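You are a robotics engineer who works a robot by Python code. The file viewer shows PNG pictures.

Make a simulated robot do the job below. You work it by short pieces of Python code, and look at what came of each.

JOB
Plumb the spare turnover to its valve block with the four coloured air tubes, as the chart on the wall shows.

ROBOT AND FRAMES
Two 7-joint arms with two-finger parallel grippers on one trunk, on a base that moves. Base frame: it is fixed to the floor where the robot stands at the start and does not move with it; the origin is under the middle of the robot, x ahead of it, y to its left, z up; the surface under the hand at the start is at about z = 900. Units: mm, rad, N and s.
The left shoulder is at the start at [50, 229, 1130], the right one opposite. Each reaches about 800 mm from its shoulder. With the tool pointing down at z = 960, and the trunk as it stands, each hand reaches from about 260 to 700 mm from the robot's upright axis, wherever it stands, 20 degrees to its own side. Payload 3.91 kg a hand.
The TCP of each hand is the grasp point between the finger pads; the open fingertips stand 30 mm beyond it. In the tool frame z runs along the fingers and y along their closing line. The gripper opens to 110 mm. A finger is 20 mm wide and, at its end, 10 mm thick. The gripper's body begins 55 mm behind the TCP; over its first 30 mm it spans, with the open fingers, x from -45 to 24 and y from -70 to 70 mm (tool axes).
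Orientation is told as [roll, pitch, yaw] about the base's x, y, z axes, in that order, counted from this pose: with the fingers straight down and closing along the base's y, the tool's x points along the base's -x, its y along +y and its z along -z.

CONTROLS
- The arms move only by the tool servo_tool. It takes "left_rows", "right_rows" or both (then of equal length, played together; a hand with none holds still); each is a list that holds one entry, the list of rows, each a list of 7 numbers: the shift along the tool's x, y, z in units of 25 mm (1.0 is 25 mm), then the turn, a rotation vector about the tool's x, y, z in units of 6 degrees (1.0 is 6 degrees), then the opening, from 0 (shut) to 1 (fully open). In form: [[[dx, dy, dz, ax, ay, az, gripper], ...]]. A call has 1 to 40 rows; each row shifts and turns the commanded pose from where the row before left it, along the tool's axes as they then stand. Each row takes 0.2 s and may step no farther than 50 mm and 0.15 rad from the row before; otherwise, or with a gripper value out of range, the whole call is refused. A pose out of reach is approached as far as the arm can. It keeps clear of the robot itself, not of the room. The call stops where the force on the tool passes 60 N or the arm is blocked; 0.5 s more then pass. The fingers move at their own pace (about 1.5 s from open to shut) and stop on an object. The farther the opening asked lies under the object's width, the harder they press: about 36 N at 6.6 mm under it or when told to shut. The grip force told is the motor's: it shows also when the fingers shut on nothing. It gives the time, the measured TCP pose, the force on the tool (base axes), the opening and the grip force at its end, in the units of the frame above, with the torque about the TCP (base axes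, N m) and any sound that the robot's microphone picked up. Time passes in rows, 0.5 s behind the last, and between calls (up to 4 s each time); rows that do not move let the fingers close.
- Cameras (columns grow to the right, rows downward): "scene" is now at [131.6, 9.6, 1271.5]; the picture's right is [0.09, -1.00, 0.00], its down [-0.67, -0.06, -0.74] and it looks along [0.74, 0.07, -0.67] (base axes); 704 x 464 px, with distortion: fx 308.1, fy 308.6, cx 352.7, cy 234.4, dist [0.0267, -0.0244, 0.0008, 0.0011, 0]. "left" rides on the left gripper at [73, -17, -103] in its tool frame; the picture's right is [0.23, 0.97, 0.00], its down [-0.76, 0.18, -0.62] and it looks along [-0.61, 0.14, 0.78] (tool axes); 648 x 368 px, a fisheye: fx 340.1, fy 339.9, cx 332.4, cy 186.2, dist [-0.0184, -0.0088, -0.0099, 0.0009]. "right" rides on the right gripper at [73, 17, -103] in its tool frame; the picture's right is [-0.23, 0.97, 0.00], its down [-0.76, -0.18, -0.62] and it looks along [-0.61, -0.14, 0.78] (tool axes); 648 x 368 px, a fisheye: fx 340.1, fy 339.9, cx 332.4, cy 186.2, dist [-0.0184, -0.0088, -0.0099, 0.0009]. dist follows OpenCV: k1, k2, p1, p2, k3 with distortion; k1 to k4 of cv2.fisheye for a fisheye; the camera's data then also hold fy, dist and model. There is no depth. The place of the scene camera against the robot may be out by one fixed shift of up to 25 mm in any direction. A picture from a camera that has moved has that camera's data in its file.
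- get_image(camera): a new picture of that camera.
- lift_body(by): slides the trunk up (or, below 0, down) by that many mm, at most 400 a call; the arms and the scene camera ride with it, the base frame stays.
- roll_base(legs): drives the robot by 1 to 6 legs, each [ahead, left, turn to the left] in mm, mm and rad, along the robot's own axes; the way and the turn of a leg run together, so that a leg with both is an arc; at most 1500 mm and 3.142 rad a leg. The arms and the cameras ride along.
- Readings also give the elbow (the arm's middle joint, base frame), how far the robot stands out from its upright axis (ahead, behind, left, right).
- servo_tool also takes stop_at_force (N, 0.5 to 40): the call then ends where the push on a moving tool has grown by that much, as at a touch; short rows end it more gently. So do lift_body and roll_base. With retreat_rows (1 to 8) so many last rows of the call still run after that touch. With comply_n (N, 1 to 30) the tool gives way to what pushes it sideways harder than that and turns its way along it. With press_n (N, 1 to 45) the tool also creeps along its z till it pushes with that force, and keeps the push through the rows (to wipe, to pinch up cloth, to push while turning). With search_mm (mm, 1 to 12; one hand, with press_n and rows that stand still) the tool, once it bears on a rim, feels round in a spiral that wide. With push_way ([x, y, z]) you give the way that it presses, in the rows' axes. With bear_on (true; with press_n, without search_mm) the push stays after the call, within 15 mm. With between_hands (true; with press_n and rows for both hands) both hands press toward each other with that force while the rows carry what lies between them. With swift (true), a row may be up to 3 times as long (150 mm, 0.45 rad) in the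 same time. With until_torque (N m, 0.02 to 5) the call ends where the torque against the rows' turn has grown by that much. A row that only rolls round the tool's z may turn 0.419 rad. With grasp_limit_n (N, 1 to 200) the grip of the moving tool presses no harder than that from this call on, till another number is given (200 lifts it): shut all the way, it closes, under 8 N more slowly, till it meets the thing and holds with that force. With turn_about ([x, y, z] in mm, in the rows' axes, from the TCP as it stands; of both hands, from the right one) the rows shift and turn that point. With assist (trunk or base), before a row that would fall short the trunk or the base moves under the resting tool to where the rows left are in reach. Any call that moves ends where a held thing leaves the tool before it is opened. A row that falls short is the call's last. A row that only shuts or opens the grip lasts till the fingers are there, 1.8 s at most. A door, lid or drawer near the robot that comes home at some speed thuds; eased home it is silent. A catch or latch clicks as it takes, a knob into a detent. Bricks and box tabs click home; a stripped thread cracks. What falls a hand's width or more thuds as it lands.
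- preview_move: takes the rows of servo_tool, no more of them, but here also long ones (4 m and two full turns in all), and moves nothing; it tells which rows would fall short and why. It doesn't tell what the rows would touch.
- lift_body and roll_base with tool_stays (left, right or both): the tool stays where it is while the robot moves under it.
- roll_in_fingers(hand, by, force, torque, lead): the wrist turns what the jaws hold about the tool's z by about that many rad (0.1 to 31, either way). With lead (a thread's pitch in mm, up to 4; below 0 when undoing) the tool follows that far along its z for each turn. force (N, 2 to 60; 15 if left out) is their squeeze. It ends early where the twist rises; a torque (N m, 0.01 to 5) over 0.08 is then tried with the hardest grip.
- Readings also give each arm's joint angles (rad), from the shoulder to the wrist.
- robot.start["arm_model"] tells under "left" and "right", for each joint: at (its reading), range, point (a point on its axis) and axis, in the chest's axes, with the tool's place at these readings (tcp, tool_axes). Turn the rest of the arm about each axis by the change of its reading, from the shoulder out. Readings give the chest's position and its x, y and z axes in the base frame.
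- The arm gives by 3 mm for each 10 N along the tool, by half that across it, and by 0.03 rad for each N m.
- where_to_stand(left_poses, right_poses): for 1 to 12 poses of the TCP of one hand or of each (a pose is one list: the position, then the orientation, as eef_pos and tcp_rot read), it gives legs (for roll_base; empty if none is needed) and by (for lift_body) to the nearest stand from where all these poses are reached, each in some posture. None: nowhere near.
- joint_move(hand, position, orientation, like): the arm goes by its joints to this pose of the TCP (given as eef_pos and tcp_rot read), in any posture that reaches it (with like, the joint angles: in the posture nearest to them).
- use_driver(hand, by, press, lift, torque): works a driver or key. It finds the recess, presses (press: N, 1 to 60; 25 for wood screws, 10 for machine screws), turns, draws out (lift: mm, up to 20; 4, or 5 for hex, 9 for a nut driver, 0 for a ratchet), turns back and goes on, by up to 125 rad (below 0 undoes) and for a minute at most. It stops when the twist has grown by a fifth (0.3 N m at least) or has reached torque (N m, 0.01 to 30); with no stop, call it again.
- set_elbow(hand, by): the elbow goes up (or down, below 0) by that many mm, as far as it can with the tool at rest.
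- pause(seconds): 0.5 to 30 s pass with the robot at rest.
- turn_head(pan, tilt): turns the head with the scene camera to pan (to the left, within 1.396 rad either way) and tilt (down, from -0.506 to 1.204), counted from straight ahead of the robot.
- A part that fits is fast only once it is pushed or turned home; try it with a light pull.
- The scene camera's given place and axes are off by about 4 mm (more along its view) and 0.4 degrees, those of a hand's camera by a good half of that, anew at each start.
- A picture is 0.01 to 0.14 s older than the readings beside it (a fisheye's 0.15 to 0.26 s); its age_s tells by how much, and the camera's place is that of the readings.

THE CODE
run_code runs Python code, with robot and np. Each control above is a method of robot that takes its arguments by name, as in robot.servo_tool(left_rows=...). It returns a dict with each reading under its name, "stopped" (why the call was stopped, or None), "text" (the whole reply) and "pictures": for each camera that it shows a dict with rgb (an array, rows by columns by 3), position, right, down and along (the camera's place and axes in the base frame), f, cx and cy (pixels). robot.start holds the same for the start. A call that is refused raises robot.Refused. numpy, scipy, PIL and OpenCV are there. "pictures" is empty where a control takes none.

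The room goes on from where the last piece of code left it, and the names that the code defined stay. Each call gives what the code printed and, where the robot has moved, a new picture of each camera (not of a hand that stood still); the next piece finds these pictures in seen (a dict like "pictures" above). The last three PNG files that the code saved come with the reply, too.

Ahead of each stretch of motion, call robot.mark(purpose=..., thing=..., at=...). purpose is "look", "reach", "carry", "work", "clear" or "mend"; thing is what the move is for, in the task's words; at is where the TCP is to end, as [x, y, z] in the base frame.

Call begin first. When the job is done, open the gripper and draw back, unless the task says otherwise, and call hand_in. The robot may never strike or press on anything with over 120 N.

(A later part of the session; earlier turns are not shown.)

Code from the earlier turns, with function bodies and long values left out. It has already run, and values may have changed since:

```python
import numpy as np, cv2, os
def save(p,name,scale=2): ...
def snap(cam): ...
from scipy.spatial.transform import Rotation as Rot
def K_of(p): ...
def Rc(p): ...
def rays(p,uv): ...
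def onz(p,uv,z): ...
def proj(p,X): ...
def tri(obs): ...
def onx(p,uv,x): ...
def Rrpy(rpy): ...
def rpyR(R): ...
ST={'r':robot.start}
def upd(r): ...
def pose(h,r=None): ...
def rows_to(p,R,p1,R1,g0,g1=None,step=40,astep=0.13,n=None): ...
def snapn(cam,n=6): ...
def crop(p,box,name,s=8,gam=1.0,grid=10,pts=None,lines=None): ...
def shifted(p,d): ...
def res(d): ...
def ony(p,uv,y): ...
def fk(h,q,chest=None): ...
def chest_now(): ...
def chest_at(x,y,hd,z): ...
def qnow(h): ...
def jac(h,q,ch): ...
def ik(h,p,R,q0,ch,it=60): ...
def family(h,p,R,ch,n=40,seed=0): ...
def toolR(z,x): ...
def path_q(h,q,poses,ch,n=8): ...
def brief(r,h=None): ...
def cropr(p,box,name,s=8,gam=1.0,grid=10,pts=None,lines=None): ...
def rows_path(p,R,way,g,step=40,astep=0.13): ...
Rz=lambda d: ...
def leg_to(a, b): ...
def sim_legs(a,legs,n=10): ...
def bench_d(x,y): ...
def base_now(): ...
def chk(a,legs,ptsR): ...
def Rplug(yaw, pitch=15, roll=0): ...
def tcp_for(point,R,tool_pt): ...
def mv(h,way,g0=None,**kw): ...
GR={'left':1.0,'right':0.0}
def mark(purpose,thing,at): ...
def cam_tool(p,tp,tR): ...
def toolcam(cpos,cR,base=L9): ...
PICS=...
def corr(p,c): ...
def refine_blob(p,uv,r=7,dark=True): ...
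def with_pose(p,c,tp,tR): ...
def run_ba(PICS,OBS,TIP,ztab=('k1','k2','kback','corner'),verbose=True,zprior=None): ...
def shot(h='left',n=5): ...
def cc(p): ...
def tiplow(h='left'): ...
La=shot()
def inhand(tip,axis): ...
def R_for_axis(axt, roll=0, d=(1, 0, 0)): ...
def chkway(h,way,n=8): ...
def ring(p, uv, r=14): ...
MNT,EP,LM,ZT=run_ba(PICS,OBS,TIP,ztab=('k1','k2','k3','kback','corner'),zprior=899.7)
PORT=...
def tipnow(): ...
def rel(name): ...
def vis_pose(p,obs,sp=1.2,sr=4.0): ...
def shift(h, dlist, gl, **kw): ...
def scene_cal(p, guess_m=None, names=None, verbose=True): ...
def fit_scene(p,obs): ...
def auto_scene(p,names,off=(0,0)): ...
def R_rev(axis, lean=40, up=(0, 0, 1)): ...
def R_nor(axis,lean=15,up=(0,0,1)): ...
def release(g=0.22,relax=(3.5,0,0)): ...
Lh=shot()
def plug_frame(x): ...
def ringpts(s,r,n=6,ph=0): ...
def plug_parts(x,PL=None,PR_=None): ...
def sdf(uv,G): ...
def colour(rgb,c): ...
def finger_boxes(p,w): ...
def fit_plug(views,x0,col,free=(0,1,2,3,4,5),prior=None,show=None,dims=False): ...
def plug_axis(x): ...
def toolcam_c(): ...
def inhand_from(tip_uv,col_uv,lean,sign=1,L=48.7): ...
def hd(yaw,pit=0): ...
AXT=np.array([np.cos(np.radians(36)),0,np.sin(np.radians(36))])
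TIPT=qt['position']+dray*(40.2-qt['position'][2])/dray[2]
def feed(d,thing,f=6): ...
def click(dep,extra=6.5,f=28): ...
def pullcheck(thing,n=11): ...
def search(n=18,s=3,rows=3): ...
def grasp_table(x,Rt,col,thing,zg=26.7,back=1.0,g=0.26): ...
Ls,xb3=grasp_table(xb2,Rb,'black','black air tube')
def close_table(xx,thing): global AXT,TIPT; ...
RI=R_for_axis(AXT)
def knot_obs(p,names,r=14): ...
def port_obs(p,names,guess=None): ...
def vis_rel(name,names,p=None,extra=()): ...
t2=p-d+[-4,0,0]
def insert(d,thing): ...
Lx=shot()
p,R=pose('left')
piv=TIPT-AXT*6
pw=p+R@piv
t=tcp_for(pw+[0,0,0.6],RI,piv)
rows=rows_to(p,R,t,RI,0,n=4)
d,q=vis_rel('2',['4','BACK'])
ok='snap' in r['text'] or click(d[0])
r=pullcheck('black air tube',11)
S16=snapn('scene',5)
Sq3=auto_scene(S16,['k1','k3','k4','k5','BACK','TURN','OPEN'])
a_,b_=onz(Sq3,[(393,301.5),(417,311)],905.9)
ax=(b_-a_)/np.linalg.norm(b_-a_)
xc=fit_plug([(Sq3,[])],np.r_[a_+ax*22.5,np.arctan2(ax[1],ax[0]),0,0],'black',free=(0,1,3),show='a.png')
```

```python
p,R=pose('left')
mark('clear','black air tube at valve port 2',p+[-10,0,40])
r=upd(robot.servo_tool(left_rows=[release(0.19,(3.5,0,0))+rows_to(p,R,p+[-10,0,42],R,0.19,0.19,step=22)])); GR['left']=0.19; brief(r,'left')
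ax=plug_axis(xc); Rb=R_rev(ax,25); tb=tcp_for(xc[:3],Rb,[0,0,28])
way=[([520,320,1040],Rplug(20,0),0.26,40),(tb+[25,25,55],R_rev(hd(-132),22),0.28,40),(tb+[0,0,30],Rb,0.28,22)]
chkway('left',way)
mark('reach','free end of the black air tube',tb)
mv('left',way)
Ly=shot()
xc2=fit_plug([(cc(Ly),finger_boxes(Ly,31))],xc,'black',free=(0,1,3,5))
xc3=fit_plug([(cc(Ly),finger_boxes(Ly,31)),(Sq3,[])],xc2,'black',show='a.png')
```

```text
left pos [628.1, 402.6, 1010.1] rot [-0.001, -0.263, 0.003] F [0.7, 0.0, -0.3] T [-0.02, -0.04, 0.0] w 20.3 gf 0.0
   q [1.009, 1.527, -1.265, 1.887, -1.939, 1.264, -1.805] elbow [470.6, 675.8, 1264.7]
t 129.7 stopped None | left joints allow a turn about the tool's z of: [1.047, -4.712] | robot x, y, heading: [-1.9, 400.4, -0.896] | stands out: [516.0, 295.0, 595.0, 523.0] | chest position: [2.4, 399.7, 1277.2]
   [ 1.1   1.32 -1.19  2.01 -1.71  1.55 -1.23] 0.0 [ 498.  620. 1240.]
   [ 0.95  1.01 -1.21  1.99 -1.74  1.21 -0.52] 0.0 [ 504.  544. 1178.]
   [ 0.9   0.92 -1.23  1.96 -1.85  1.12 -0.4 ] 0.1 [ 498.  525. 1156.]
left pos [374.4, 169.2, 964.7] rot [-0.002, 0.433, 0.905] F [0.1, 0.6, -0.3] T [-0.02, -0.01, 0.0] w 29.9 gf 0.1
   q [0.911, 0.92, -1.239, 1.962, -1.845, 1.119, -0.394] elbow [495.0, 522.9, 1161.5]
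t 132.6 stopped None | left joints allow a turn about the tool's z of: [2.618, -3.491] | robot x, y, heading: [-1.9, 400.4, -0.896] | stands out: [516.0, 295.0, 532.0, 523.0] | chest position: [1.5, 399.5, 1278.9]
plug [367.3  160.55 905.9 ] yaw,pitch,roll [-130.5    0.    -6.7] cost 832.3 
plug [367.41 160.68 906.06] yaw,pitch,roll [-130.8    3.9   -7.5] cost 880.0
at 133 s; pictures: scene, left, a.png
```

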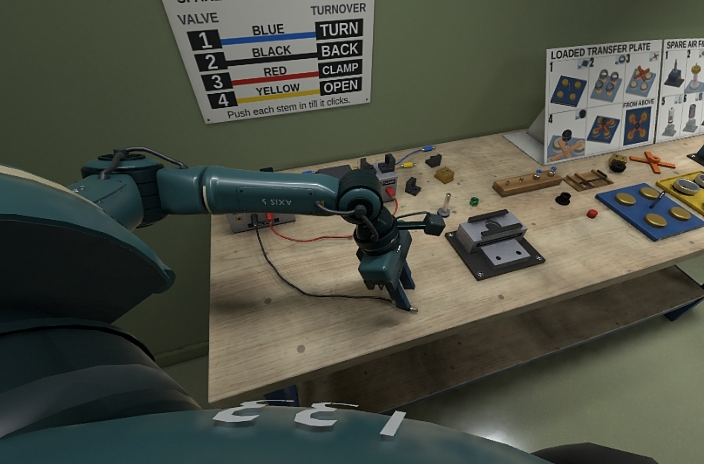

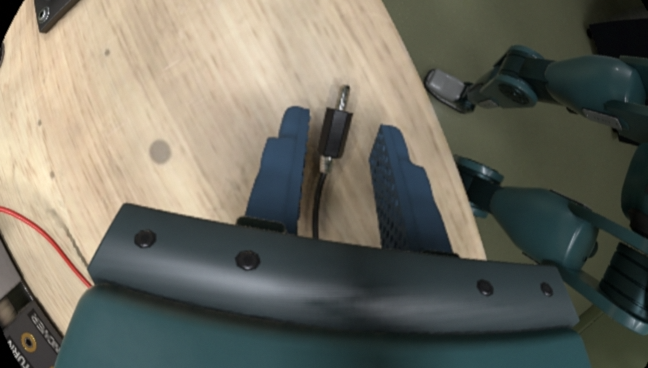

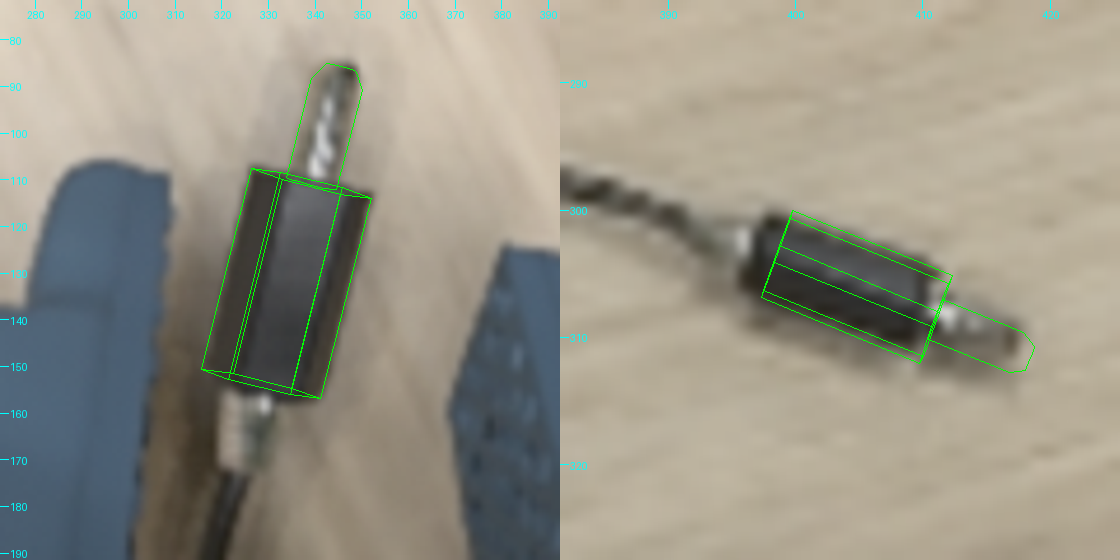

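```python
xc2[5]=0
Rb=R_rev(plug_axis(xc2),25)
Lz,xc4=grasp_table(xc2,Rb,'black','free end of the black air tube',zg=28.1,back=0.0)
```

```text
left pos [373.1, 168.3, 933.4] rot [0.007, 0.443, 0.865] F [-0.5, -0.8, 0.6] T [0.02, -0.01, 0.01] w 29.0 gf 0.0
   q [0.866, 0.892, -1.264, 1.894, -1.85, 1.066, -0.489] elbow [490.4, 525.0, 1141.8]
t 133.7 stopped None | left joints allow a turn about the tool's z of: [2.443, -4.189] | robot x, y, heading: [-1.9, 400.4, -0.896] | stands out: [516.0, 295.0, 526.0, 523.0] | chest position: [1.5, 399.6, 1278.9]
left pos [374.5, 170.9, 931.8] rot [-0.002, 0.437, 0.861] F [0.8, 0.1, 0.4] T [0.01, 0.0, 0.0] w 29.0 gf 0.3
   q [0.86, 0.895, -1.265, 1.894, -1.862, 1.061, -0.489] elbow [493.1, 520.5, 1145.8]
t 135.3 stopped stopped in row 5 (left hand): the force on the tool changed by as much as was asked; the commanded pose now lies on the row's line, as far along as the tool got | left joints allow a turn about the tool's z of: [2.443, -4.189] | robot x, y, heading: [-1.9, 400.4, -0.896] | stands out: [516.0, 295.0, 527.0, 523.0] | chest position: [1.4, 399.7, 1278.8] | stopped in row 5 (left hand): the force on the tool changed by as much as was asked; the commanded pose now lies on the row's line, as far along as the tool got
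tip z 900.3
plug [367.35 161.6  905.9 ] yaw,pitch,roll [-129.4    0.     0. ] cost 1443.1 
centre in tool [-0.35 -0.57 28.42] axis [ 0.91 -0.02  0.42]
at 135 s; pictures: scene, left, a.png
```

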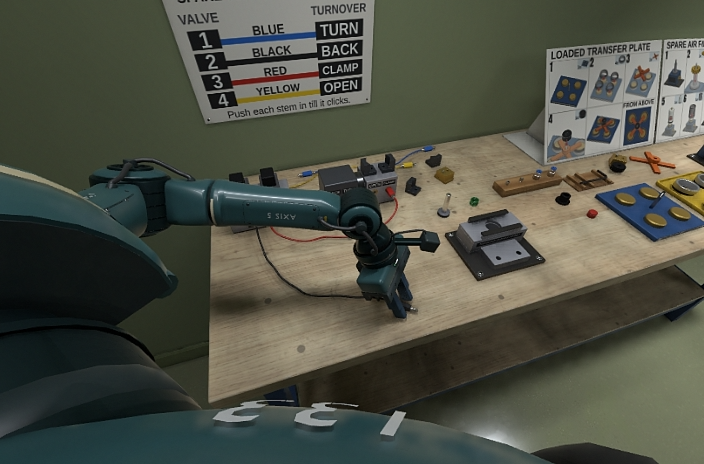

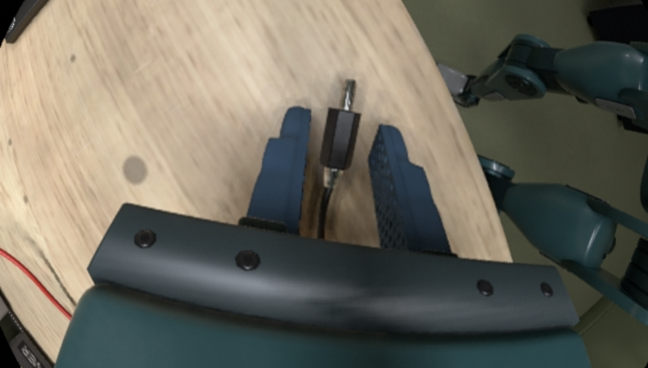

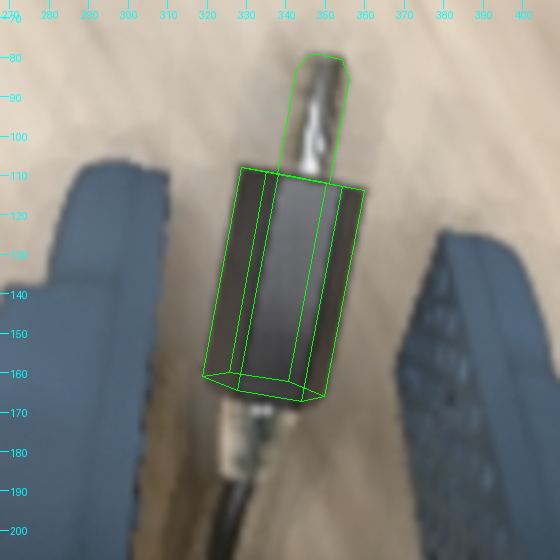

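```python
close_table(xc4,'free end of the black air tube')
lean=np.degrees(np.arctan2(AXT[2],AXT[0])); RI=R_rev([1,0,0],lean); t1=tcp_for(PORT['BACK']+[-20,0,1],RI,TIPT)
p,R=pose('left')
way=[(p+[5,3,35],R,0,18),([410,170,990],R_rev(hd(-100),lean),0,30),([490,185,995],R_rev(hd(-55),lean),0,30),([565,210,982],R_rev(hd(-14),lean),0,25),(t1,RI,0,12)]
chkway('left',way)
mark('carry','black air tube to the BACK port',t1)
mv('left',way); rel('BACK')
La2=shot(); crop(La2,(220,0,480,200),'a.png',5,0.6,pts=proj(cc(La2),[PORT[k] for k in ('BACK','TURN')]+[tipnow()[0]]))
```

```text
left pos [373.4, 170.0, 930.9] rot [-0.002, 0.437, 0.861] F [-0.4, 0.9, 2.0] T [0.02, -0.02, -0.01] w 13.6 gf 35.2
   q [0.862, 0.892, -1.267, 1.894, -1.866, 1.065, -0.483] elbow [492.2, 519.8, 1148.5]
t 136.3 stopped None | left joints allow a turn about the tool's z of: [2.443, -4.189] | robot x, y, heading: [-1.9, 400.4, -0.896] | stands out: [516.0, 295.0, 526.0, 523.0] | chest position: [1.5, 399.7, 1278.9]
TIPT [23.21  0.   39.63] [0.91 0.   0.42]
   [ 0.91  0.93 -1.23  1.95 -1.81  1.12 -0.47] 0.0 [ 498.  526. 1162.]
   [ 0.9   0.98 -1.18  2.05 -2.03  1.14  0.15] 0.0 [ 499.  540. 1169.]
   [ 0.87  0.99 -1.1   2.01 -2.29  1.31  0.89] 0.0 [ 498.  547. 1167.]
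   [ 0.86  0.93 -1.04  1.81 -2.41  1.53  1.42] 0.0 [ 495.  530. 1155.]
   [ 0.86  0.88 -1.02  1.66 -2.44  1.57  1.55] 0.1 [ 494.  517. 1150.]
left pos [599.5, 219.2, 974.5] rot [-0.004, 0.438, 3.136] F [0.3, -0.3, -0.4] T [0.02, -0.01, 0.01] w 13.6 gf 36.5
   q [0.857, 0.88, -1.002, 1.667, -2.438, 1.585, 1.536] elbow [492.8, 520.6, 1148.0]
t 141.4 stopped None | left joints allow a turn about the tool's z of: [4.887, -1.745] | robot x, y, heading: [-1.9, 400.4, -0.896] | stands out: [559.0, 295.0, 530.0, 523.0] | chest position: [1.7, 400.3, 1278.8]
tip-port [-18.48   1.55   3.55] axis [ 1. -0.  0.]
at 141 s; pictures: scene, left, a.png
```

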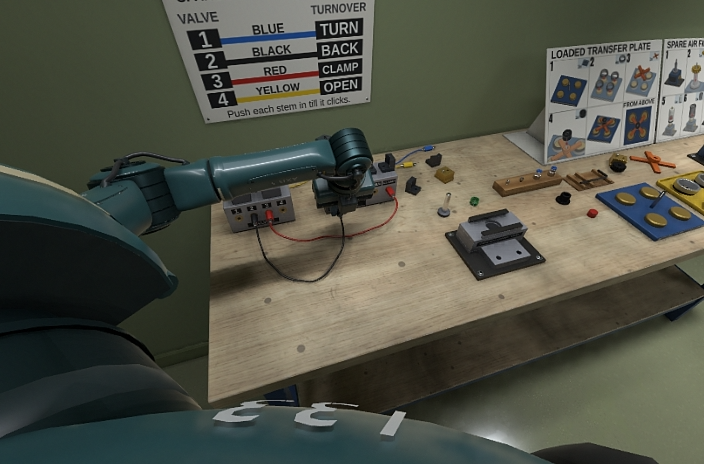

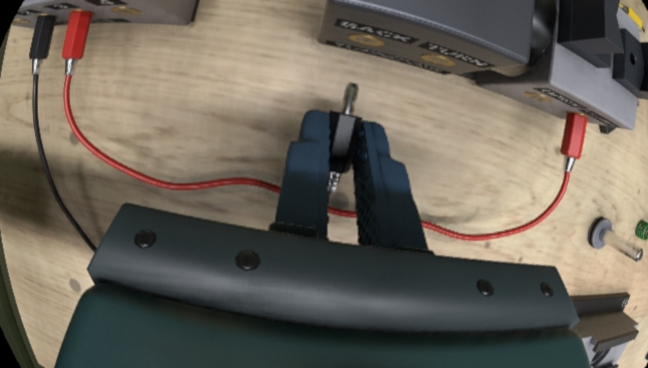

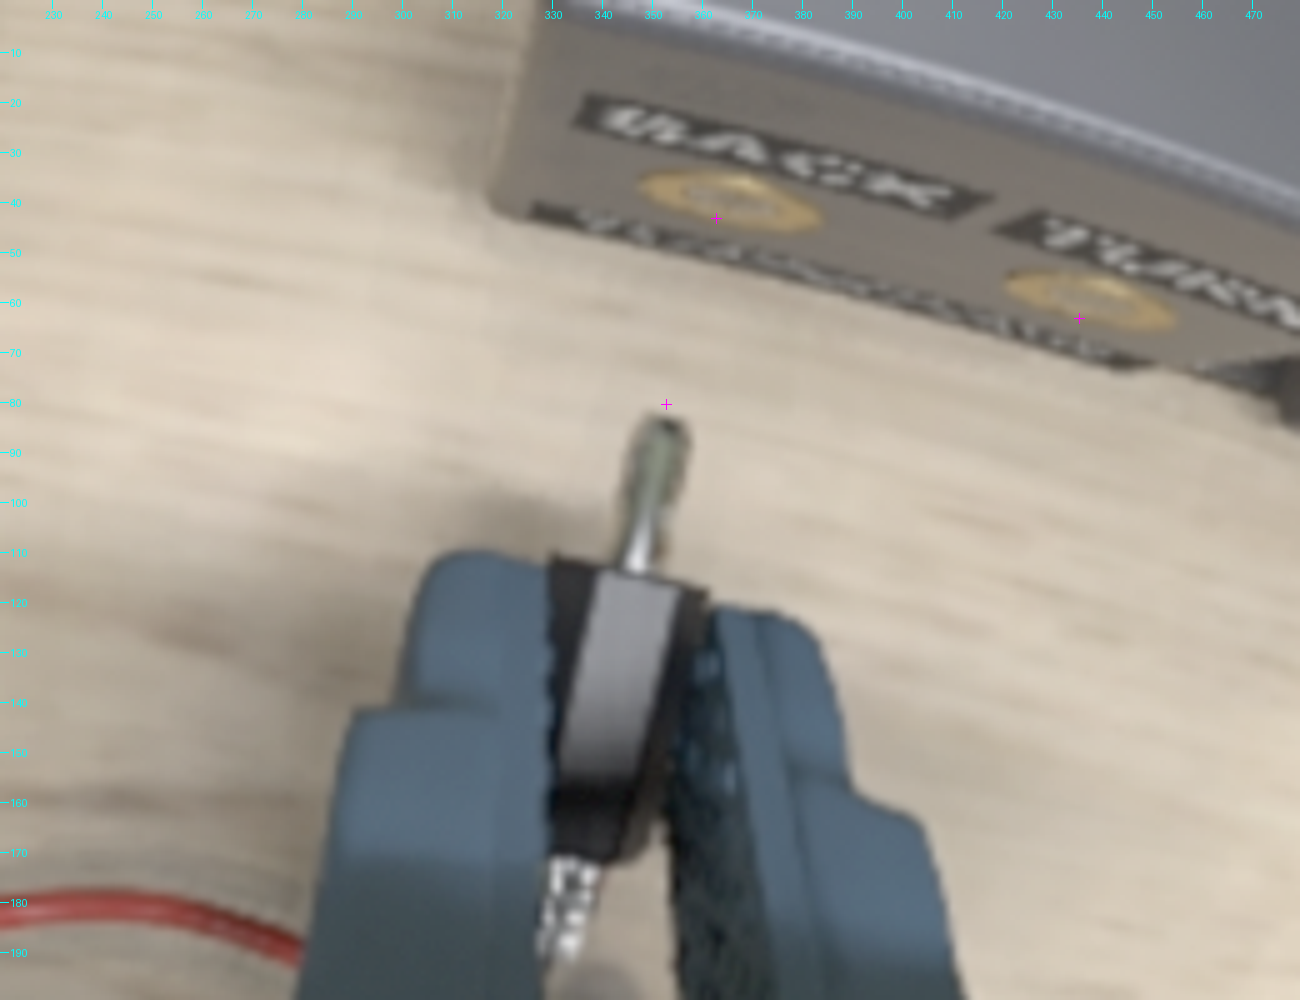

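```python
TIPT=TIPT-AXT*0.9
La2=shot()
ob=port_obs(La2,['BACK','TURN','OPEN','4']); print([np.round(b,1) for a,b in ob])
d,q=vis_rel('BACK',['BACK','TURN','OPEN','4'],La2)
crop(La2,(80,0,600,130),'a.png',3,0.6,pts=[b for a,b in ob])
p,R=pose('left'); t2=p-d+[-4.5,0,0.3]
mark('carry','black air tube to the BACK port',t2)
mv('left',[(t2,R,0,5)]); rel('BACK')
Lb2=shot(); crop(Lb2,(220,0,560,130),'b.png',4.5,0.6,pts=proj(cc(Lb2),[PORT[k] for k in ('BACK','TURN','OPEN')]+[tipnow()[0]]))
```

```text
skip BACK
skip TURN [435.  63.] [354.  75.]
skip OPEN [535.  99.] [329.  78.]
skip 4 [123.  14.] [123.  37.]
[]
skip BACK
skip TURN [435.  63.] [354.  75.]
skip OPEN [535.  99.] [329.  78.]
skip 4 [123.  14.] [123.  37.]
Traceback (most recent call last):
  File "code70", line 5, in <module>
    d,q=vis_rel('BACK',['BACK','TURN','OPEN','4'],La2)
        ~~~~~~~^^^^^^^^^^^^^^^^^^^^^^^^^^^^^^^^^^^^^^^
  File "code63", line 13, in vis_rel
    p=p or shot(); ob=port_obs(p,names)+list(extra); q=vis_pose(p,ob,sp=1.5,sr=3.0)
                                                       ~~~~~~~~^^^^^^^^^^^^^^^^^^^^
  File "code39", line 7, in vis_pose
    s=least_squares(f,np.zeros(6),loss='soft_l1'); q=mk(s.x)
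  File "code39", line 6, in f
    def f(e): return np.r_[((proj(mk(e),X)-U)/0.4).ravel(),e[:3]/sp,e[3:]/sr]
                             ~~~~~~~~~~~~~^~
ValueError: operands could not be broadcast together with shapes (0,2) (0,)
at 141 s; pictures: none, as the robot has not moved
```

```python
from scipy.ndimage import map_coordinates
from scipy.optimize import minimize
_g=np.mgrid[-10.5:10.6:0.5,-10.5:10.6:0.5].reshape(2,-1).T; _r=np.hypot(*_g.T); _g=_g[_r<10.5]; _r=_r[_r<10.5]
_t=1/(1+np.exp((_r-8.0)/0.4))/(1+np.exp(-(_r-4.5)/0.4))
def port_obs(p,names,guess=None,win=7,verbose=True):
    q=guess or cc(p); a=p['rgb'].astype(float); Y=(a[...,0]+a[...,1])/2-a[...,2]; out=[]
    for n in names:
        P=PORT[n]+np.c_[np.zeros(len(_g)),_g]; U=proj(q,P); c=proj(q,[PORT[n]])[0]
        def sc(s):
            v=map_coordinates(Y,[U[:,1]+s[1],U[:,0]+s[0]],order=1,mode='nearest'); return -np.corrcoef(v,_t)[0,1]
        G=[(i,j) for i in range(-win,win+1) for j in range(-win,win+1)]; s=min(G,key=sc)
        m=minimize(sc,np.array(s,float),method='Nelder-Mead',options={'xatol':0.02,'initial_simplex':np.array(s,float)+np.array([[0,0],[.5,0],[0,.5]])})
        if verbose: print('  ',n,np.round(c+m.x,1),'shift',m.x.round(1),'corr',round(-m.fun,2))
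        if -m.fun>0.55: out.append((PORT[n],c+m.x))
    return out
d,q=vis_rel('BACK',['BACK','TURN','OPEN','4'],La2)
crop(La2,(80,0,600,130),'a.png',3,0.6,pts=proj(q,[PORT[k] for k in PORT]))
```

```text
BACK [365.9  39.9] shift [ 3.  -3.4] corr 0.74
   TURN [437.9  59.8] shift [ 2.5 -3.3] corr 0.71
   OPEN [537.   96.5] shift [ 2.  -2.9] corr 0.6
   4 [125.5  10.6] shift [ 2.3 -3.9] corr 0.67
pose fix [-1.96  0.92 -0.14 -0.12  0.17  0.42] res 0.16
visual tip-port [-21.34   2.48   3.4 ] axis [ 1. -0.  0.]
at 141 s; pictures: a.png
```

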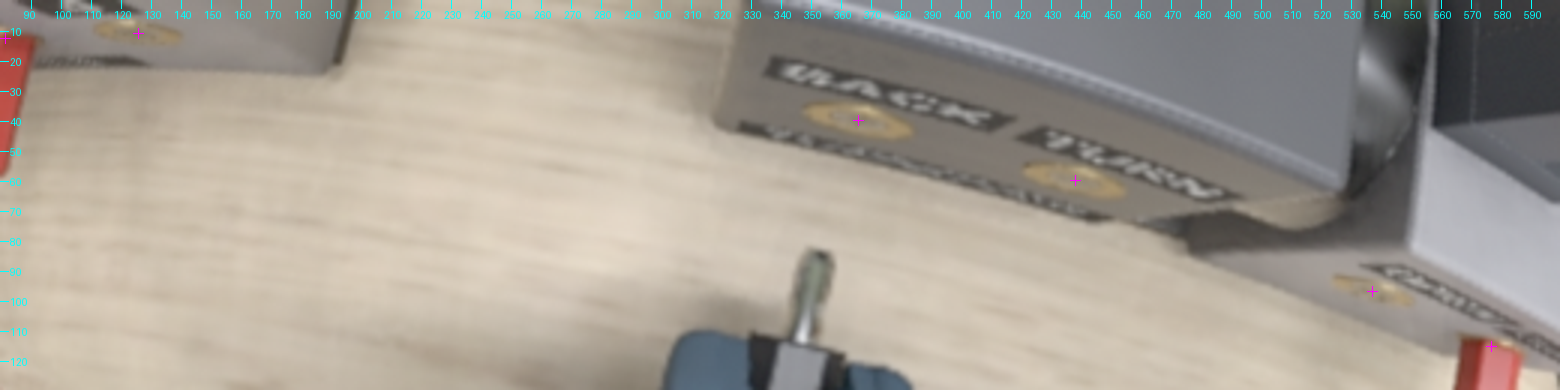

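```python
p,R=pose('left'); t2=p-d+[-6,0,0]
mark('carry','black air tube to the BACK port',t2)
mv('left',[(t2,R,0,5)]); rel('BACK')
Lb2=shot(); d,q=vis_rel('BACK',['BACK','TURN','OPEN','4'],Lb2)
crop(Lb2,(300,30,470,130),'b.png',8,0.6,pts=proj(q,[PORT[k] for k in ('BACK','TURN')]+[q['tp']+q['tR']@TIPT]))
```

```text
left pos [613.9, 214.8, 970.4] rot [-0.003, 0.44, -3.136] F [0.7, 0.1, 0.3] T [0.01, -0.02, 0.01] w 13.6 gf 35.8
   q [0.869, 0.862, -1.002, 1.597, -2.442, 1.555, 1.503] elbow [495.1, 510.7, 1146.6]
t 142.6 stopped None | left joints allow a turn about the tool's z of: [4.712, -1.745] | robot x, y, heading: [-1.9, 400.4, -0.896] | stands out: [571.0, 295.0, 526.0, 523.0] | chest position: [1.7, 400.4, 1278.8]
tip-port [-4.92 -2.48 -0.47] axis [1.   0.01 0.  ]
   BACK [354.8  68.8] shift [ 5.4 -1.6] corr 0.49
   TURN [429.1  88.3] shift [ 4.  -1.8] corr 0.47
   OPEN [532.  122.8] shift [ 3.  -2.2] corr 0.41
   4 [112.2  36.2] shift [ 4.8 -1.8] corr 0.41
Traceback (most recent call last):
  File "code72", line 5, in <module>
    Lb2=shot(); d,q=vis_rel('BACK',['BACK','TURN','OPEN','4'],Lb2)
                    ~~~~~~~^^^^^^^^^^^^^^^^^^^^^^^^^^^^^^^^^^^^^^^
  File "code63", line 13, in vis_rel
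    p=p or shot(); ob=port_obs(p,names)+list(extra); q=vis_pose(p,ob,sp=1.5,sr=3.0)
                                                       ~~~~~~~~^^^^^^^^^^^^^^^^^^^^
  File "code39", line 7, in vis_pose
    s=least_squares(f,np.zeros(6),loss='soft_l1'); q=mk(s.x)
  File "code39", line 6, in f
    def f(e): return np.r_[((proj(mk(e),X)-U)/0.4).ravel(),e[:3]/sp,e[3:]/sr]
                             ~~~~~~~~~~~~~^~
ValueError: operands could not be broadcast together with shapes (0,2) (0,)
at 143 s; pictures: scene, left
```

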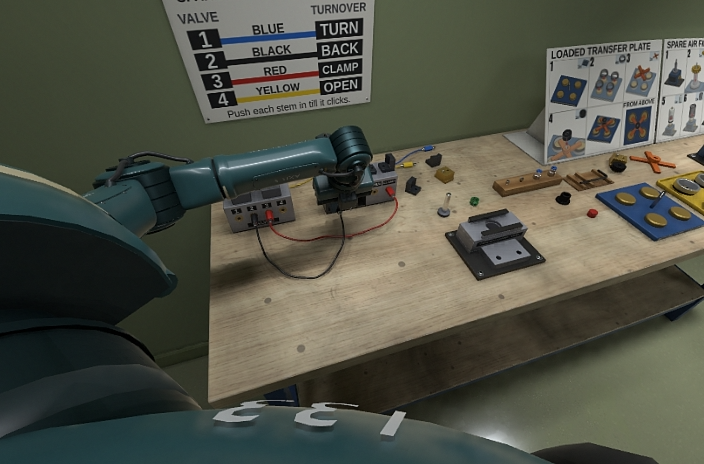

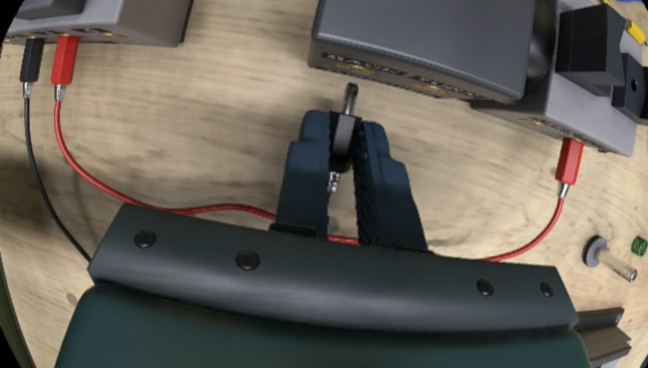

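```python
import inspect
ob=[(PORT['BACK'],np.array([354.8,68.8])),(PORT['TURN'],np.array([429.1,88.3])),(PORT['OPEN'],np.array([532,122.8])),(PORT['4'],np.array([112.2,36.2]))]
q=vis_pose(Lb2,ob,sp=1.5,sr=3); d=q['tp']+q['tR']@TIPT-PORT['BACK']; print(d)
def insert(d,thing):
    dep=feed(d,thing,f=13)
    if 'snap' in ST['r']['text']: ok=True
    elif dep>5: ok=click(dep)
    else: ok=False
    print('click',ok)
    if ok: pullcheck(thing,11)
    return ok
if np.hypot(d[1],d[2])<1.5:
    ok=insert(d,'black air tube into the BACK port')
    Lc2=shot(); crop(Lc2,(280,60,450,200),'b.png',7,0.6)
```

```text
pose fix [-1.43  2.3   0.82  1.33 -0.02 -2.43] res 0.36
[-6.36 -0.24  0.35]
left pos [628.9, 215.7, 970.6] rot [-0.006, 0.432, 3.142] F [-10.4, 0.1, -0.2] T [0.03, 0.21, 0.01] w 13.6 gf 35.5
   q [0.883, 0.86, -0.995, 1.536, -2.426, 1.525, 1.452] elbow [495.2, 511.6, 1149.4]
t 145.5 stopped None | left joints allow a turn about the tool's z of: [4.712, -1.92] | robot x, y, heading: [-2.0, 400.4, -0.896] | stands out: [580.0, 295.0, 524.0, 524.0] | chest position: [-0.4, 401.7, 1277.8]
depth 8.6
left pos [634.8, 215.2, 970.2] rot [-0.011, 0.424, 3.14] F [-21.9, 3.8, 1.2] T [0.09, 0.38, 0.13] w 13.6 gf 36.1
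   q [0.892, 0.853, -0.993, 1.503, -2.414, 1.517, 1.426] elbow [495.2, 509.0, 1151.0]
t 147.6 stopped None | left joints allow a turn about the tool's z of: [4.712, -1.92] | robot x, y, heading: [-2.0, 400.4, -0.896] | stands out: [585.0, 295.0, 522.0, 525.0] | chest position: [-0.6, 398.9, 1278.4] | heard: snap
depth 14.5
click True
left pos [634.4, 215.2, 969.8] rot [-0.006, 0.439, -3.138] F [-2.9, 0.7, 1.1] T [0.02, 0.14, 0.02] w 13.6 gf 36.3
   q [0.885, 0.857, -0.995, 1.522, -2.433, 1.518, 1.447] elbow [494.4, 509.1, 1147.7]
t 148.9 stopped None | left joints allow a turn about the tool's z of: [4.712, -1.92] | robot x, y, heading: [-1.8, 400.4, -0.896] | stands out: [583.0, 295.0, 524.0, 524.0] | chest position: [0.6, 399.6, 1277.5]
at 149 s; pictures: scene, left, b.png
```

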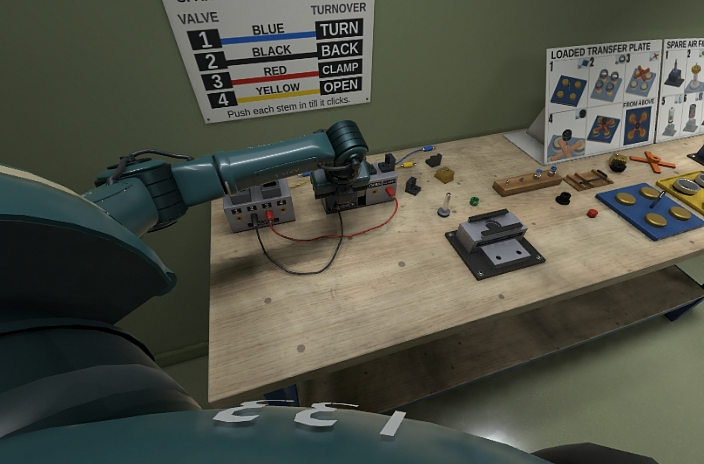

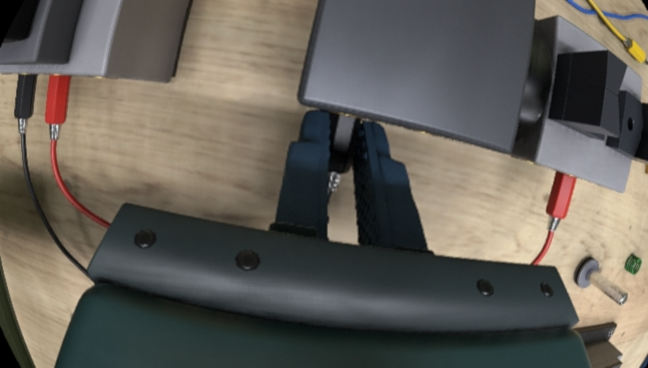

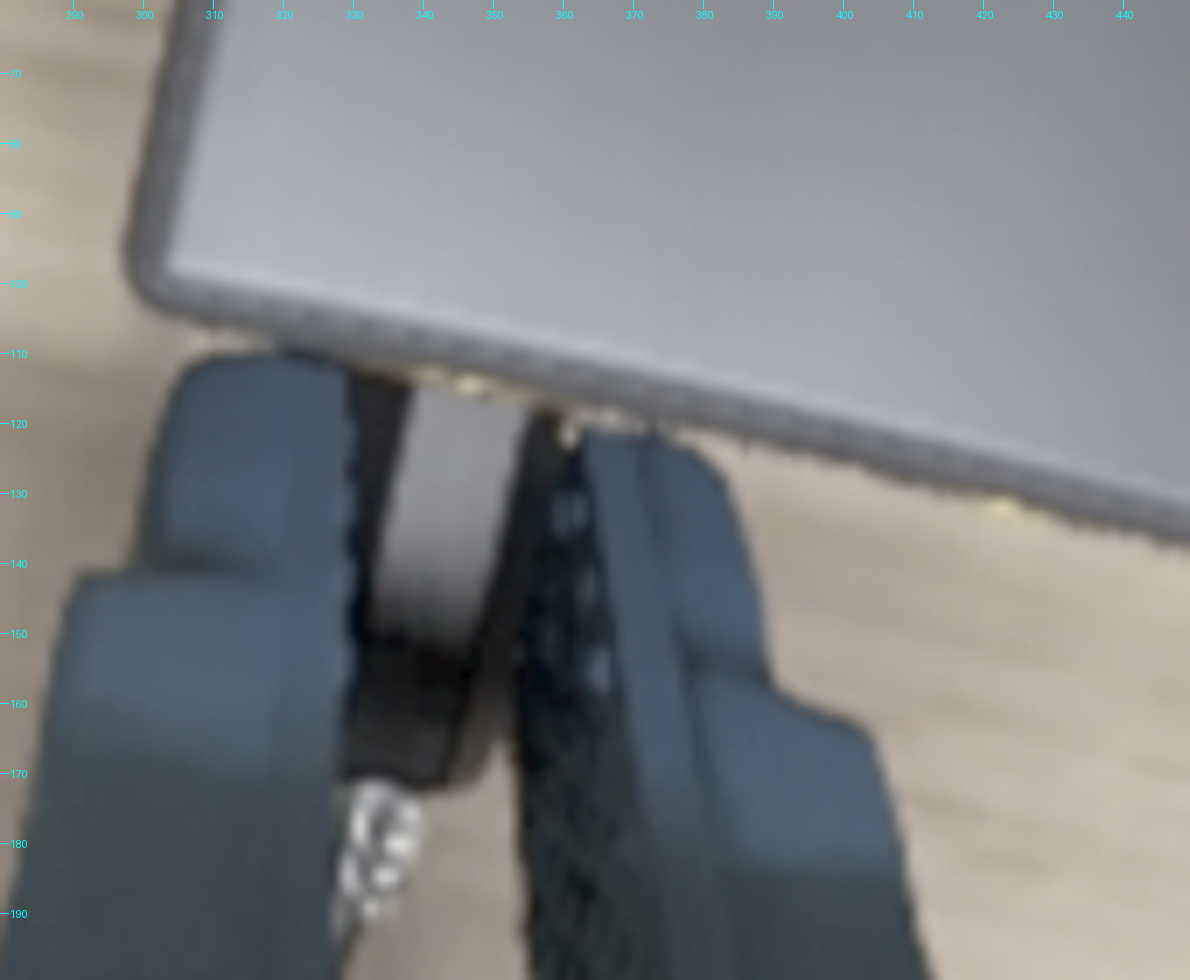

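```python
def pullcheck(thing,n=None):
    if n is None or n==11: n=(max(0,-ST['r']['left_wrist_force'][0])+7.5)/1.8
    mark('work',thing+', light pull check',pose('left')[0]+[-2,0,0])
    return shift('left',[[-n*.36,0,0],[-n*.28,0,0],[-n*.18,0,0],[-n*.18,0,0],[0,0,0],[0,0,0]],[0]*6)
r=pullcheck('black air tube')
crop(PICS['L8'][0],(390,0,648,280),'a.png',4,0.5,grid=20); crop(Ls,(400,0,648,368),'b.png',3.2,0.5,grid=20); crop(La,(400,0,648,368),'c.png',3.2,0.5,grid=20)
```

```text
left pos [633.9, 215.7, 969.7] rot [0.001, 0.452, -3.139] F [9.7, -2.0, -1.2] T [-0.04, -0.25, -0.11] w 13.6 gf 36.1
   q [0.878, 0.862, -0.997, 1.541, -2.45, 1.517, 1.463] elbow [496.9, 510.5, 1148.0]
t 150.3 stopped None | left joints allow a turn about the tool's z of: [4.712, -1.745] | robot x, y, heading: [-1.8, 400.3, -0.896] | stands out: [582.0, 295.0, 526.0, 523.0] | chest position: [2.1, 398.9, 1277.6]
at 150 s; pictures: scene, a.png, b.png, c.png
```

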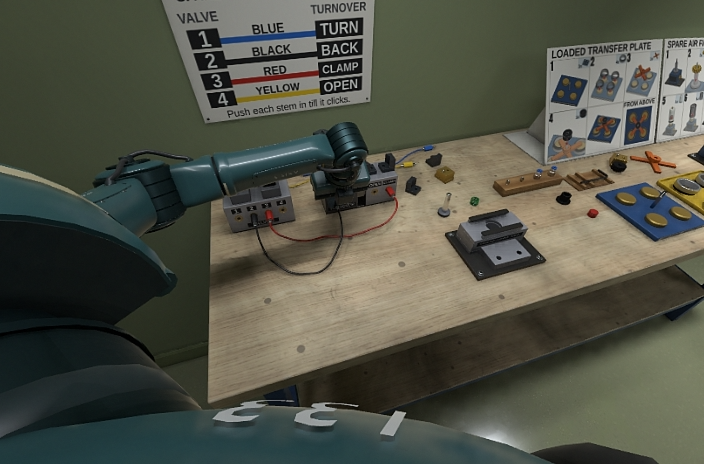

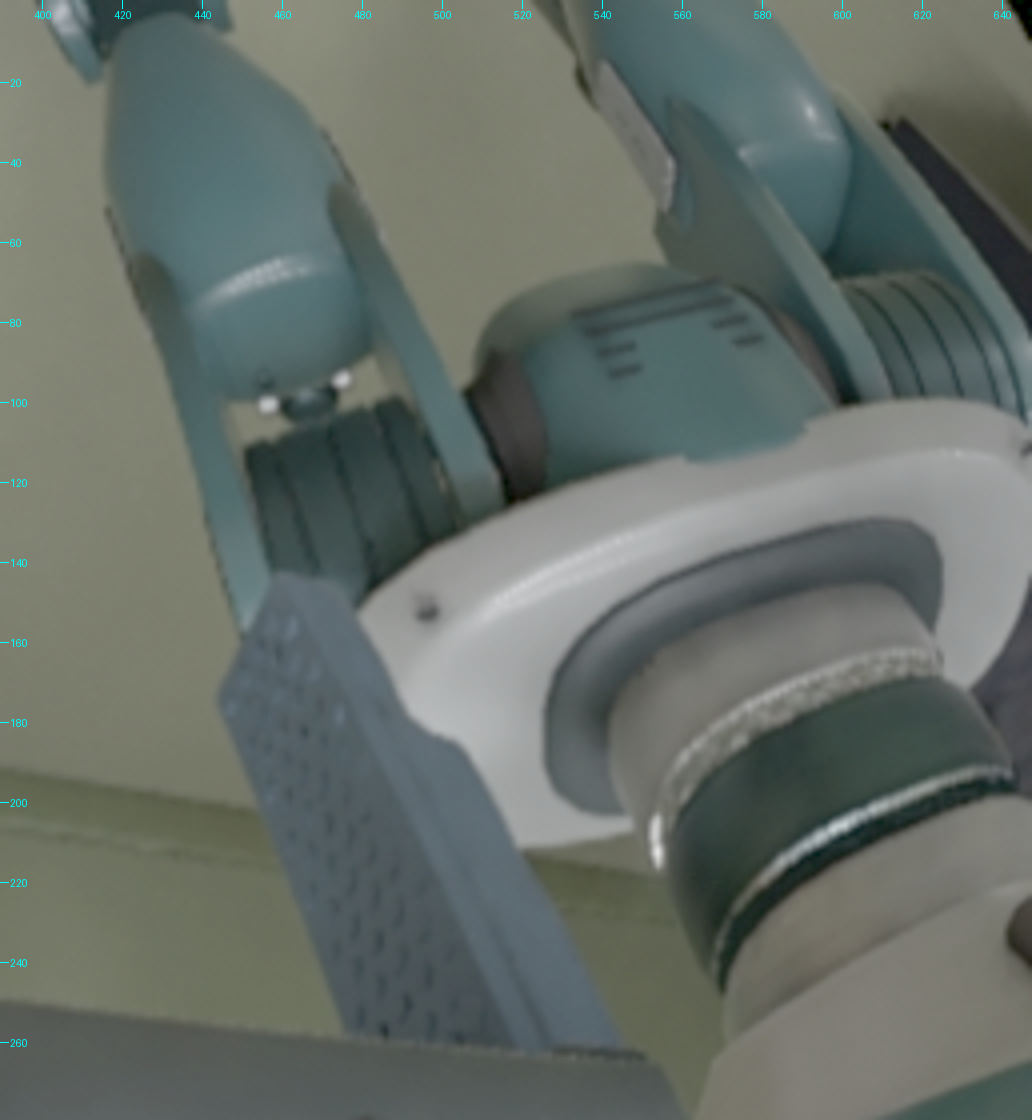

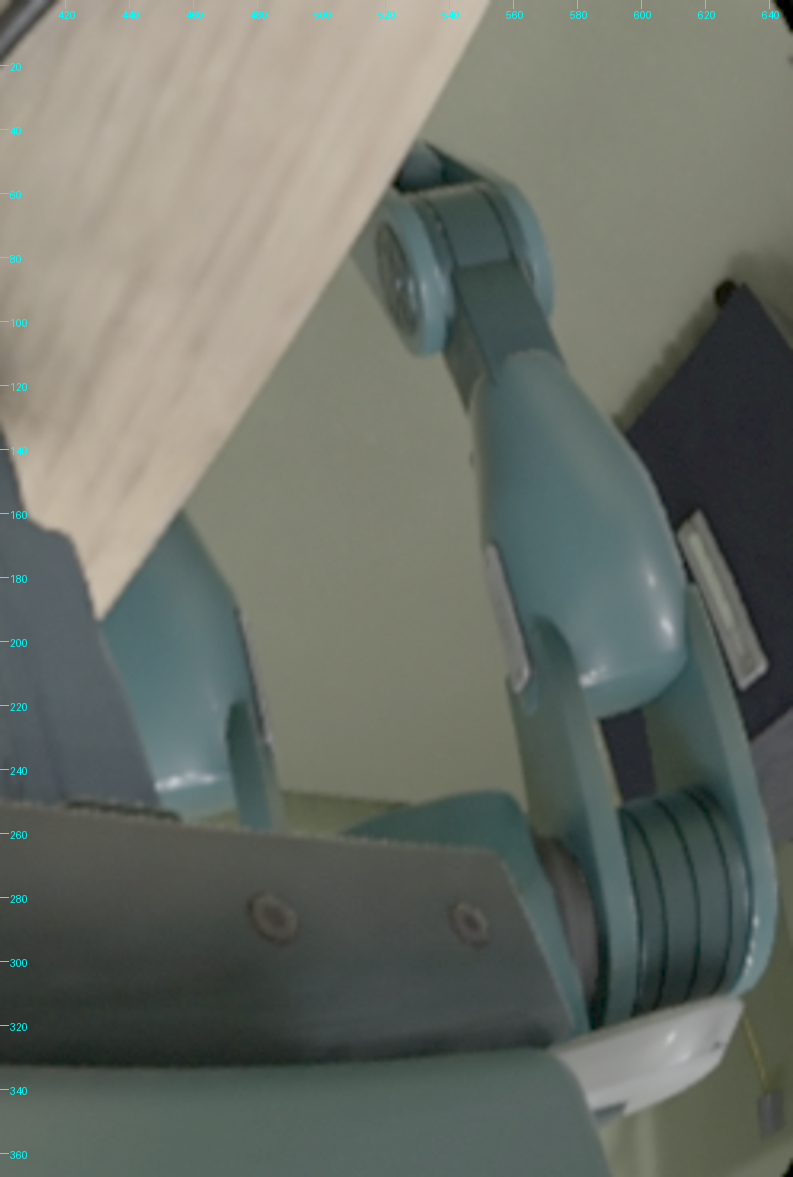

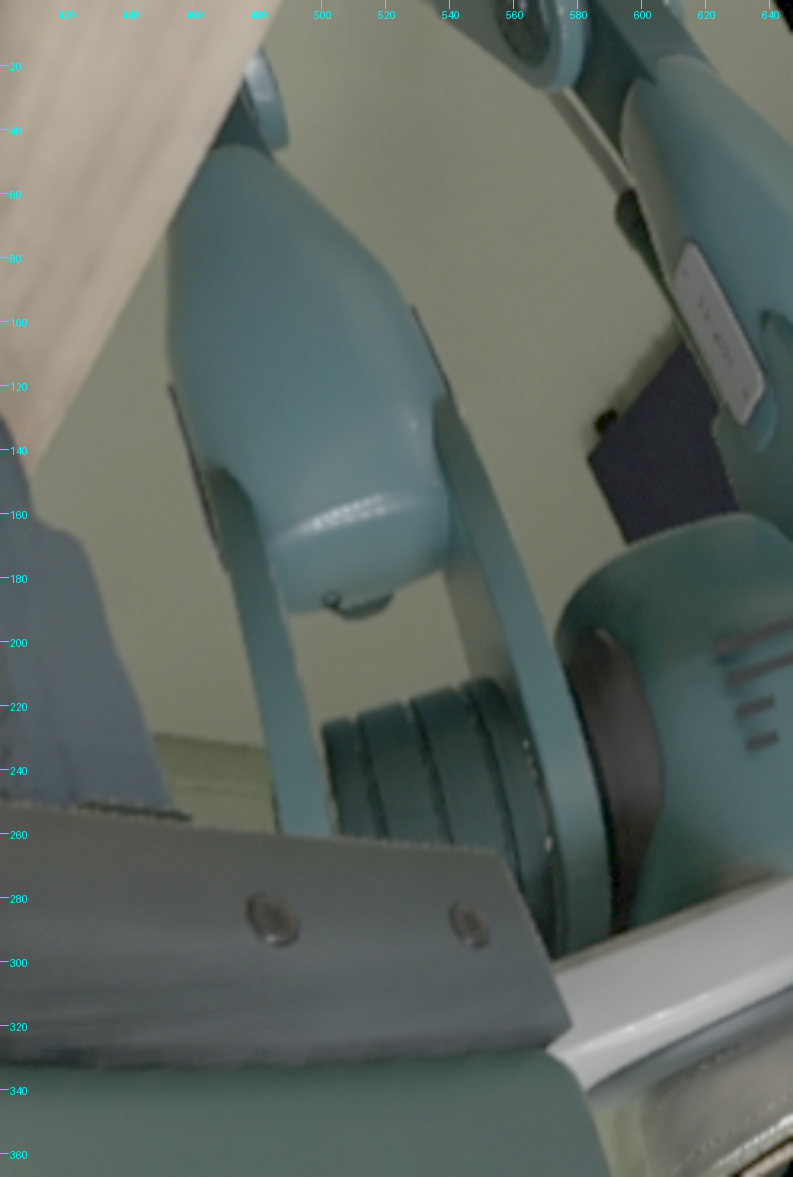

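```python
L8c=corr(cc(PICS['L8'][0]),EP['L8']); c,C=chest_now()
for nm,a_,b_ in [('fork',(424.5,63),(465,144)),('knee',(431,2),(473,45)),('hip',(450.5,111.5),(500,225))]:
    X,e=tri([(L8c,a_),(cc(La),b_)]); print(nm,X,e,'robot frame',C.T@(X-c))
print('toe',C.T@(onz(cc(Lh),[(376,72)],20)[0]-c), 'heel',)
xbl=np.array([836,250,905.9,np.radians(93),0,0]); xye=np.array([789,348,905.9,np.radians(90),0,0])
xbl=fit_plug([(cc(PICS['L3'][0]),[]),(cc(PICS['L7'][0]),[])],xbl,'blue',free=(0,1,3)); xye=fit_plug([(cc(PICS['L3'][0]),[]),(cc(PICS['L7'][0]),[])],xye,'yellow',free=(0,1,3),show='a.png')
L7c=cc(PICS['L7'][0]); L3c=cc(PICS['L3'][0])
print('wall line',onz(L3c,[(430,92),(362,245),(466,0)],899.6),onz(L7c,[(579,59),(500,108),(300,229)],899.6))
print('blue tube',onz(L3c,[(399,107),(393,120),(375,138),(355,160),(344.5,178),(346,192),(352,214),(354.5,228),(352.5,238)],902))
print('yellow tube',onz(L3c,[(390,49),(385,72),(387,92),(393,112),(389,135),(377,157),(360,176),(345,189),(337,201)],902))
print('parts',onz(L7c,[(302,184),(278,159),(312,120),(317,209),(334,166)],910))
```

```text
fork [157.85 487.03 723.39] [0.2, 0.2] robot frame [  29.51  176.89 -554.1 ]
knee [139.92 418.7  577.15] [0.2, 0.2] robot frame [  71.72  120.2  -700.31]
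hip [123.07 502.19 825.97] [1.2, 1.2] robot frame [  -4.22  159.22 -451.56]
toe [  105.76   127.07 -1257.42] heel
plug [836.25 247.21 905.9 ] yaw,pitch,roll [92.3  0.   0. ] cost 11.0 
plug [789.75 346.82 905.9 ] yaw,pitch,roll [89.4  0.   0. ] cost 24.1 
wall line [[ 884.95  268.45  899.6 ]
 [ 888.52 -139.61  899.6 ]
 [ 883.49  446.76  899.6 ]] [[ 881.52  503.9   899.6 ]
 [ 880.55  293.49  899.6 ]
 [ 885.37 -210.53  899.6 ]]
blue tube [[ 840.7   224.88  902.  ]
 [ 839.23  197.09  902.  ]
 [ 819.69  152.09  902.  ]
 [ 798.12   94.95  902.  ]
 [ 790.51   47.67  902.  ]
 [ 803.57   13.3   902.  ]
 [ 833.85  -43.85  902.  ]
 [ 852.29  -84.81  902.  ]
 [ 857.82 -118.47  902.  ]]
yellow tube [[790.37 321.83 902.  ]
 [795.3  280.46 902.  ]
 [810.5  246.24 902.  ]
 [833.7  212.4  902.  ]
 [842.84 165.3  902.  ]
 [837.15 112.68 902.  ]
 [819.12  60.39 902.  ]
 [799.34  20.51 902.  ]
 [792.03 -15.37 902.  ]]
parts [[ 783.78 -113.13  910.  ]
 [ 709.54 -108.95  910.  ]
 [ 686.63   -4.73  910.  ]
 [ 854.44 -133.13  910.  ]
 [ 788.85  -35.88  910.  ]]
at 150 s; pictures: a.png
```

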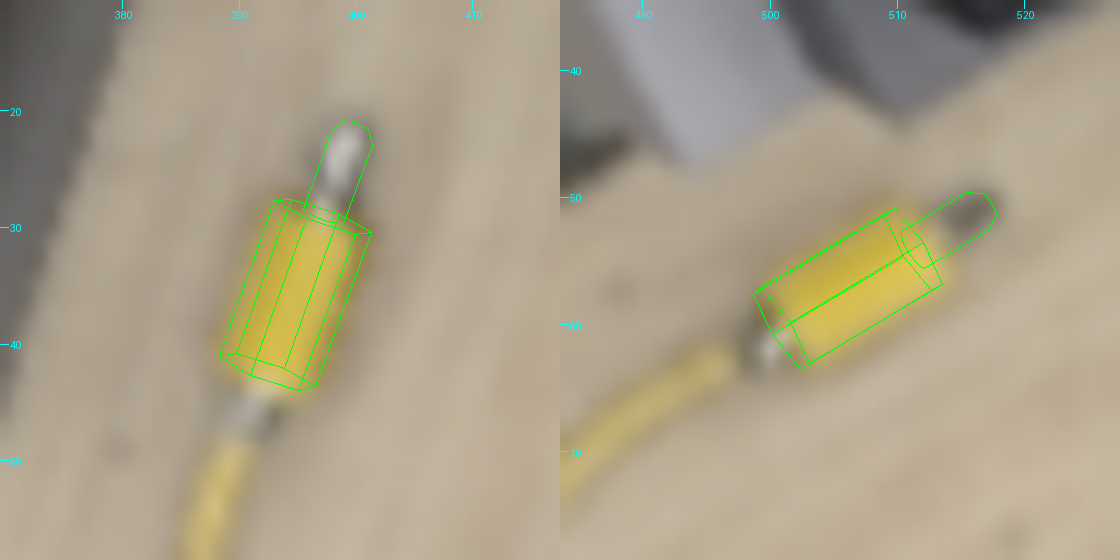

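```python
qt=toolcam_c()
for uv in [(122,203),(556,267)]:
    dr=rays(qt,[uv])[0]; print('rail corner',qt['position']+dr*(-55-qt['position'][2])/dr[2])
def Rn(yaw,lean=15,roll=0,pit=0):
    # normal grip; stem heading yaw, nose-down pit; roll>0 leans the tool's top to the stem's left
    a=hd(yaw,pit); up=Rot.from_rotvec(-a*np.radians(roll)).apply([0,0,1]); return R_nor(a,lean,up)
print(Rn(90,15,30)[:,2])
B=np.array([50,330,np.radians(-65)]); ch=chest_at(*B,1278)
Ry=Rn(90); ty=tcp_for(xye[:3],Ry,[0,0,26.7])
q0,_,_=ik('left',np.array([660,220,1120.]),Rn(90),[1.0,0.9,-1.1,1.6,-1.8,1.6,0.3],ch)
way=[(ty+[0,0,130],Ry),(ty,Ry),(ty+[0,15,130],Ry),([780,400,1250],Rn(90,15,30)),([760,400,1450],Rn(90,15,55)),([600,300,1440],Rn(85,15,35)),([450,180,1340],Rn(75,15,5)),([470,300,1150],Rn(65)),([560,390,1010],Rn(45)),([610,338,972],Rn(0)),
     ([380,120,932],R_rev(hd(-130),25)),([630,118,970],R_rev(hd(0),25)),([780,240,1080],Rn(92,15,8)),([832,240,932],Rn(92,15,8))]
for q,w,el in path_q('left',q0,[(np.array(w[0],float),w[1]) for w in way],ch): print('  ',q,round(w,1),el.round())
```

```text
rail corner [ 22.07 -55.74 -55.  ]
rail corner [ 22.38  55.89 -55.  ]
[ 0.48  0.26 -0.84]
   [ 0.99  1.56 -1.1   1.24 -1.72  1.66 -0.76] 0.0 [ 569.  492. 1274.]
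   [ 0.81  1.42 -1.25  1.08 -1.65  1.33 -0.76] 0.0 [ 576.  463. 1238.]
   [ 0.98  1.6  -1.11  1.25 -1.7   1.63 -0.78] 0.0 [ 565.  502. 1281.]
   [ 1.1   1.95 -0.86  1.71 -1.95  1.71 -0.63] 0.0 [ 510.  581. 1335.]
   [ 0.83  1.91 -0.11  1.7  -2.26  1.92 -0.78] 0.0 [ 519.  560. 1360.]
   [ 0.41  2.3   0.19  1.86 -1.38  2.   -0.35] 0.1 [ 458.  537. 1479.]
   [-0.05  2.45  0.49  1.95 -0.73  1.77 -0.08] 0.0 [ 464.  434. 1522.]
   [ 0.45  2.02 -0.36  2.5  -1.25  1.59 -0.16] 10.6 [ 518.  536. 1402.]
   [ 0.11  2.24 -1.06  2.39 -1.92  0.71 -0.55] 14.0 [ 504.  498. 1457.]
   [-0.06  2.1  -0.92  2.21 -2.14  0.55 -1.14] 0.0 [ 537.  479. 1420.]
   [ 0.05  1.02 -0.5   2.22 -2.11  1.19 -0.36] 0.1 [ 524.  467. 1108.]
   [ 0.24  0.75 -0.16  1.84 -2.77  1.81  1.32] 0.1 [ 500.  403. 1061.]
   [ 0.68  1.21 -0.37  1.27 -2.23  1.95 -0.63] 0.1 [ 576.  422. 1199.]
   [ 0.76  0.96 -0.49  0.7  -2.4   1.53 -0.83] 0.1 [ 564.  359. 1156.]
at 150 s; pictures: none, as the robot has not moved
```

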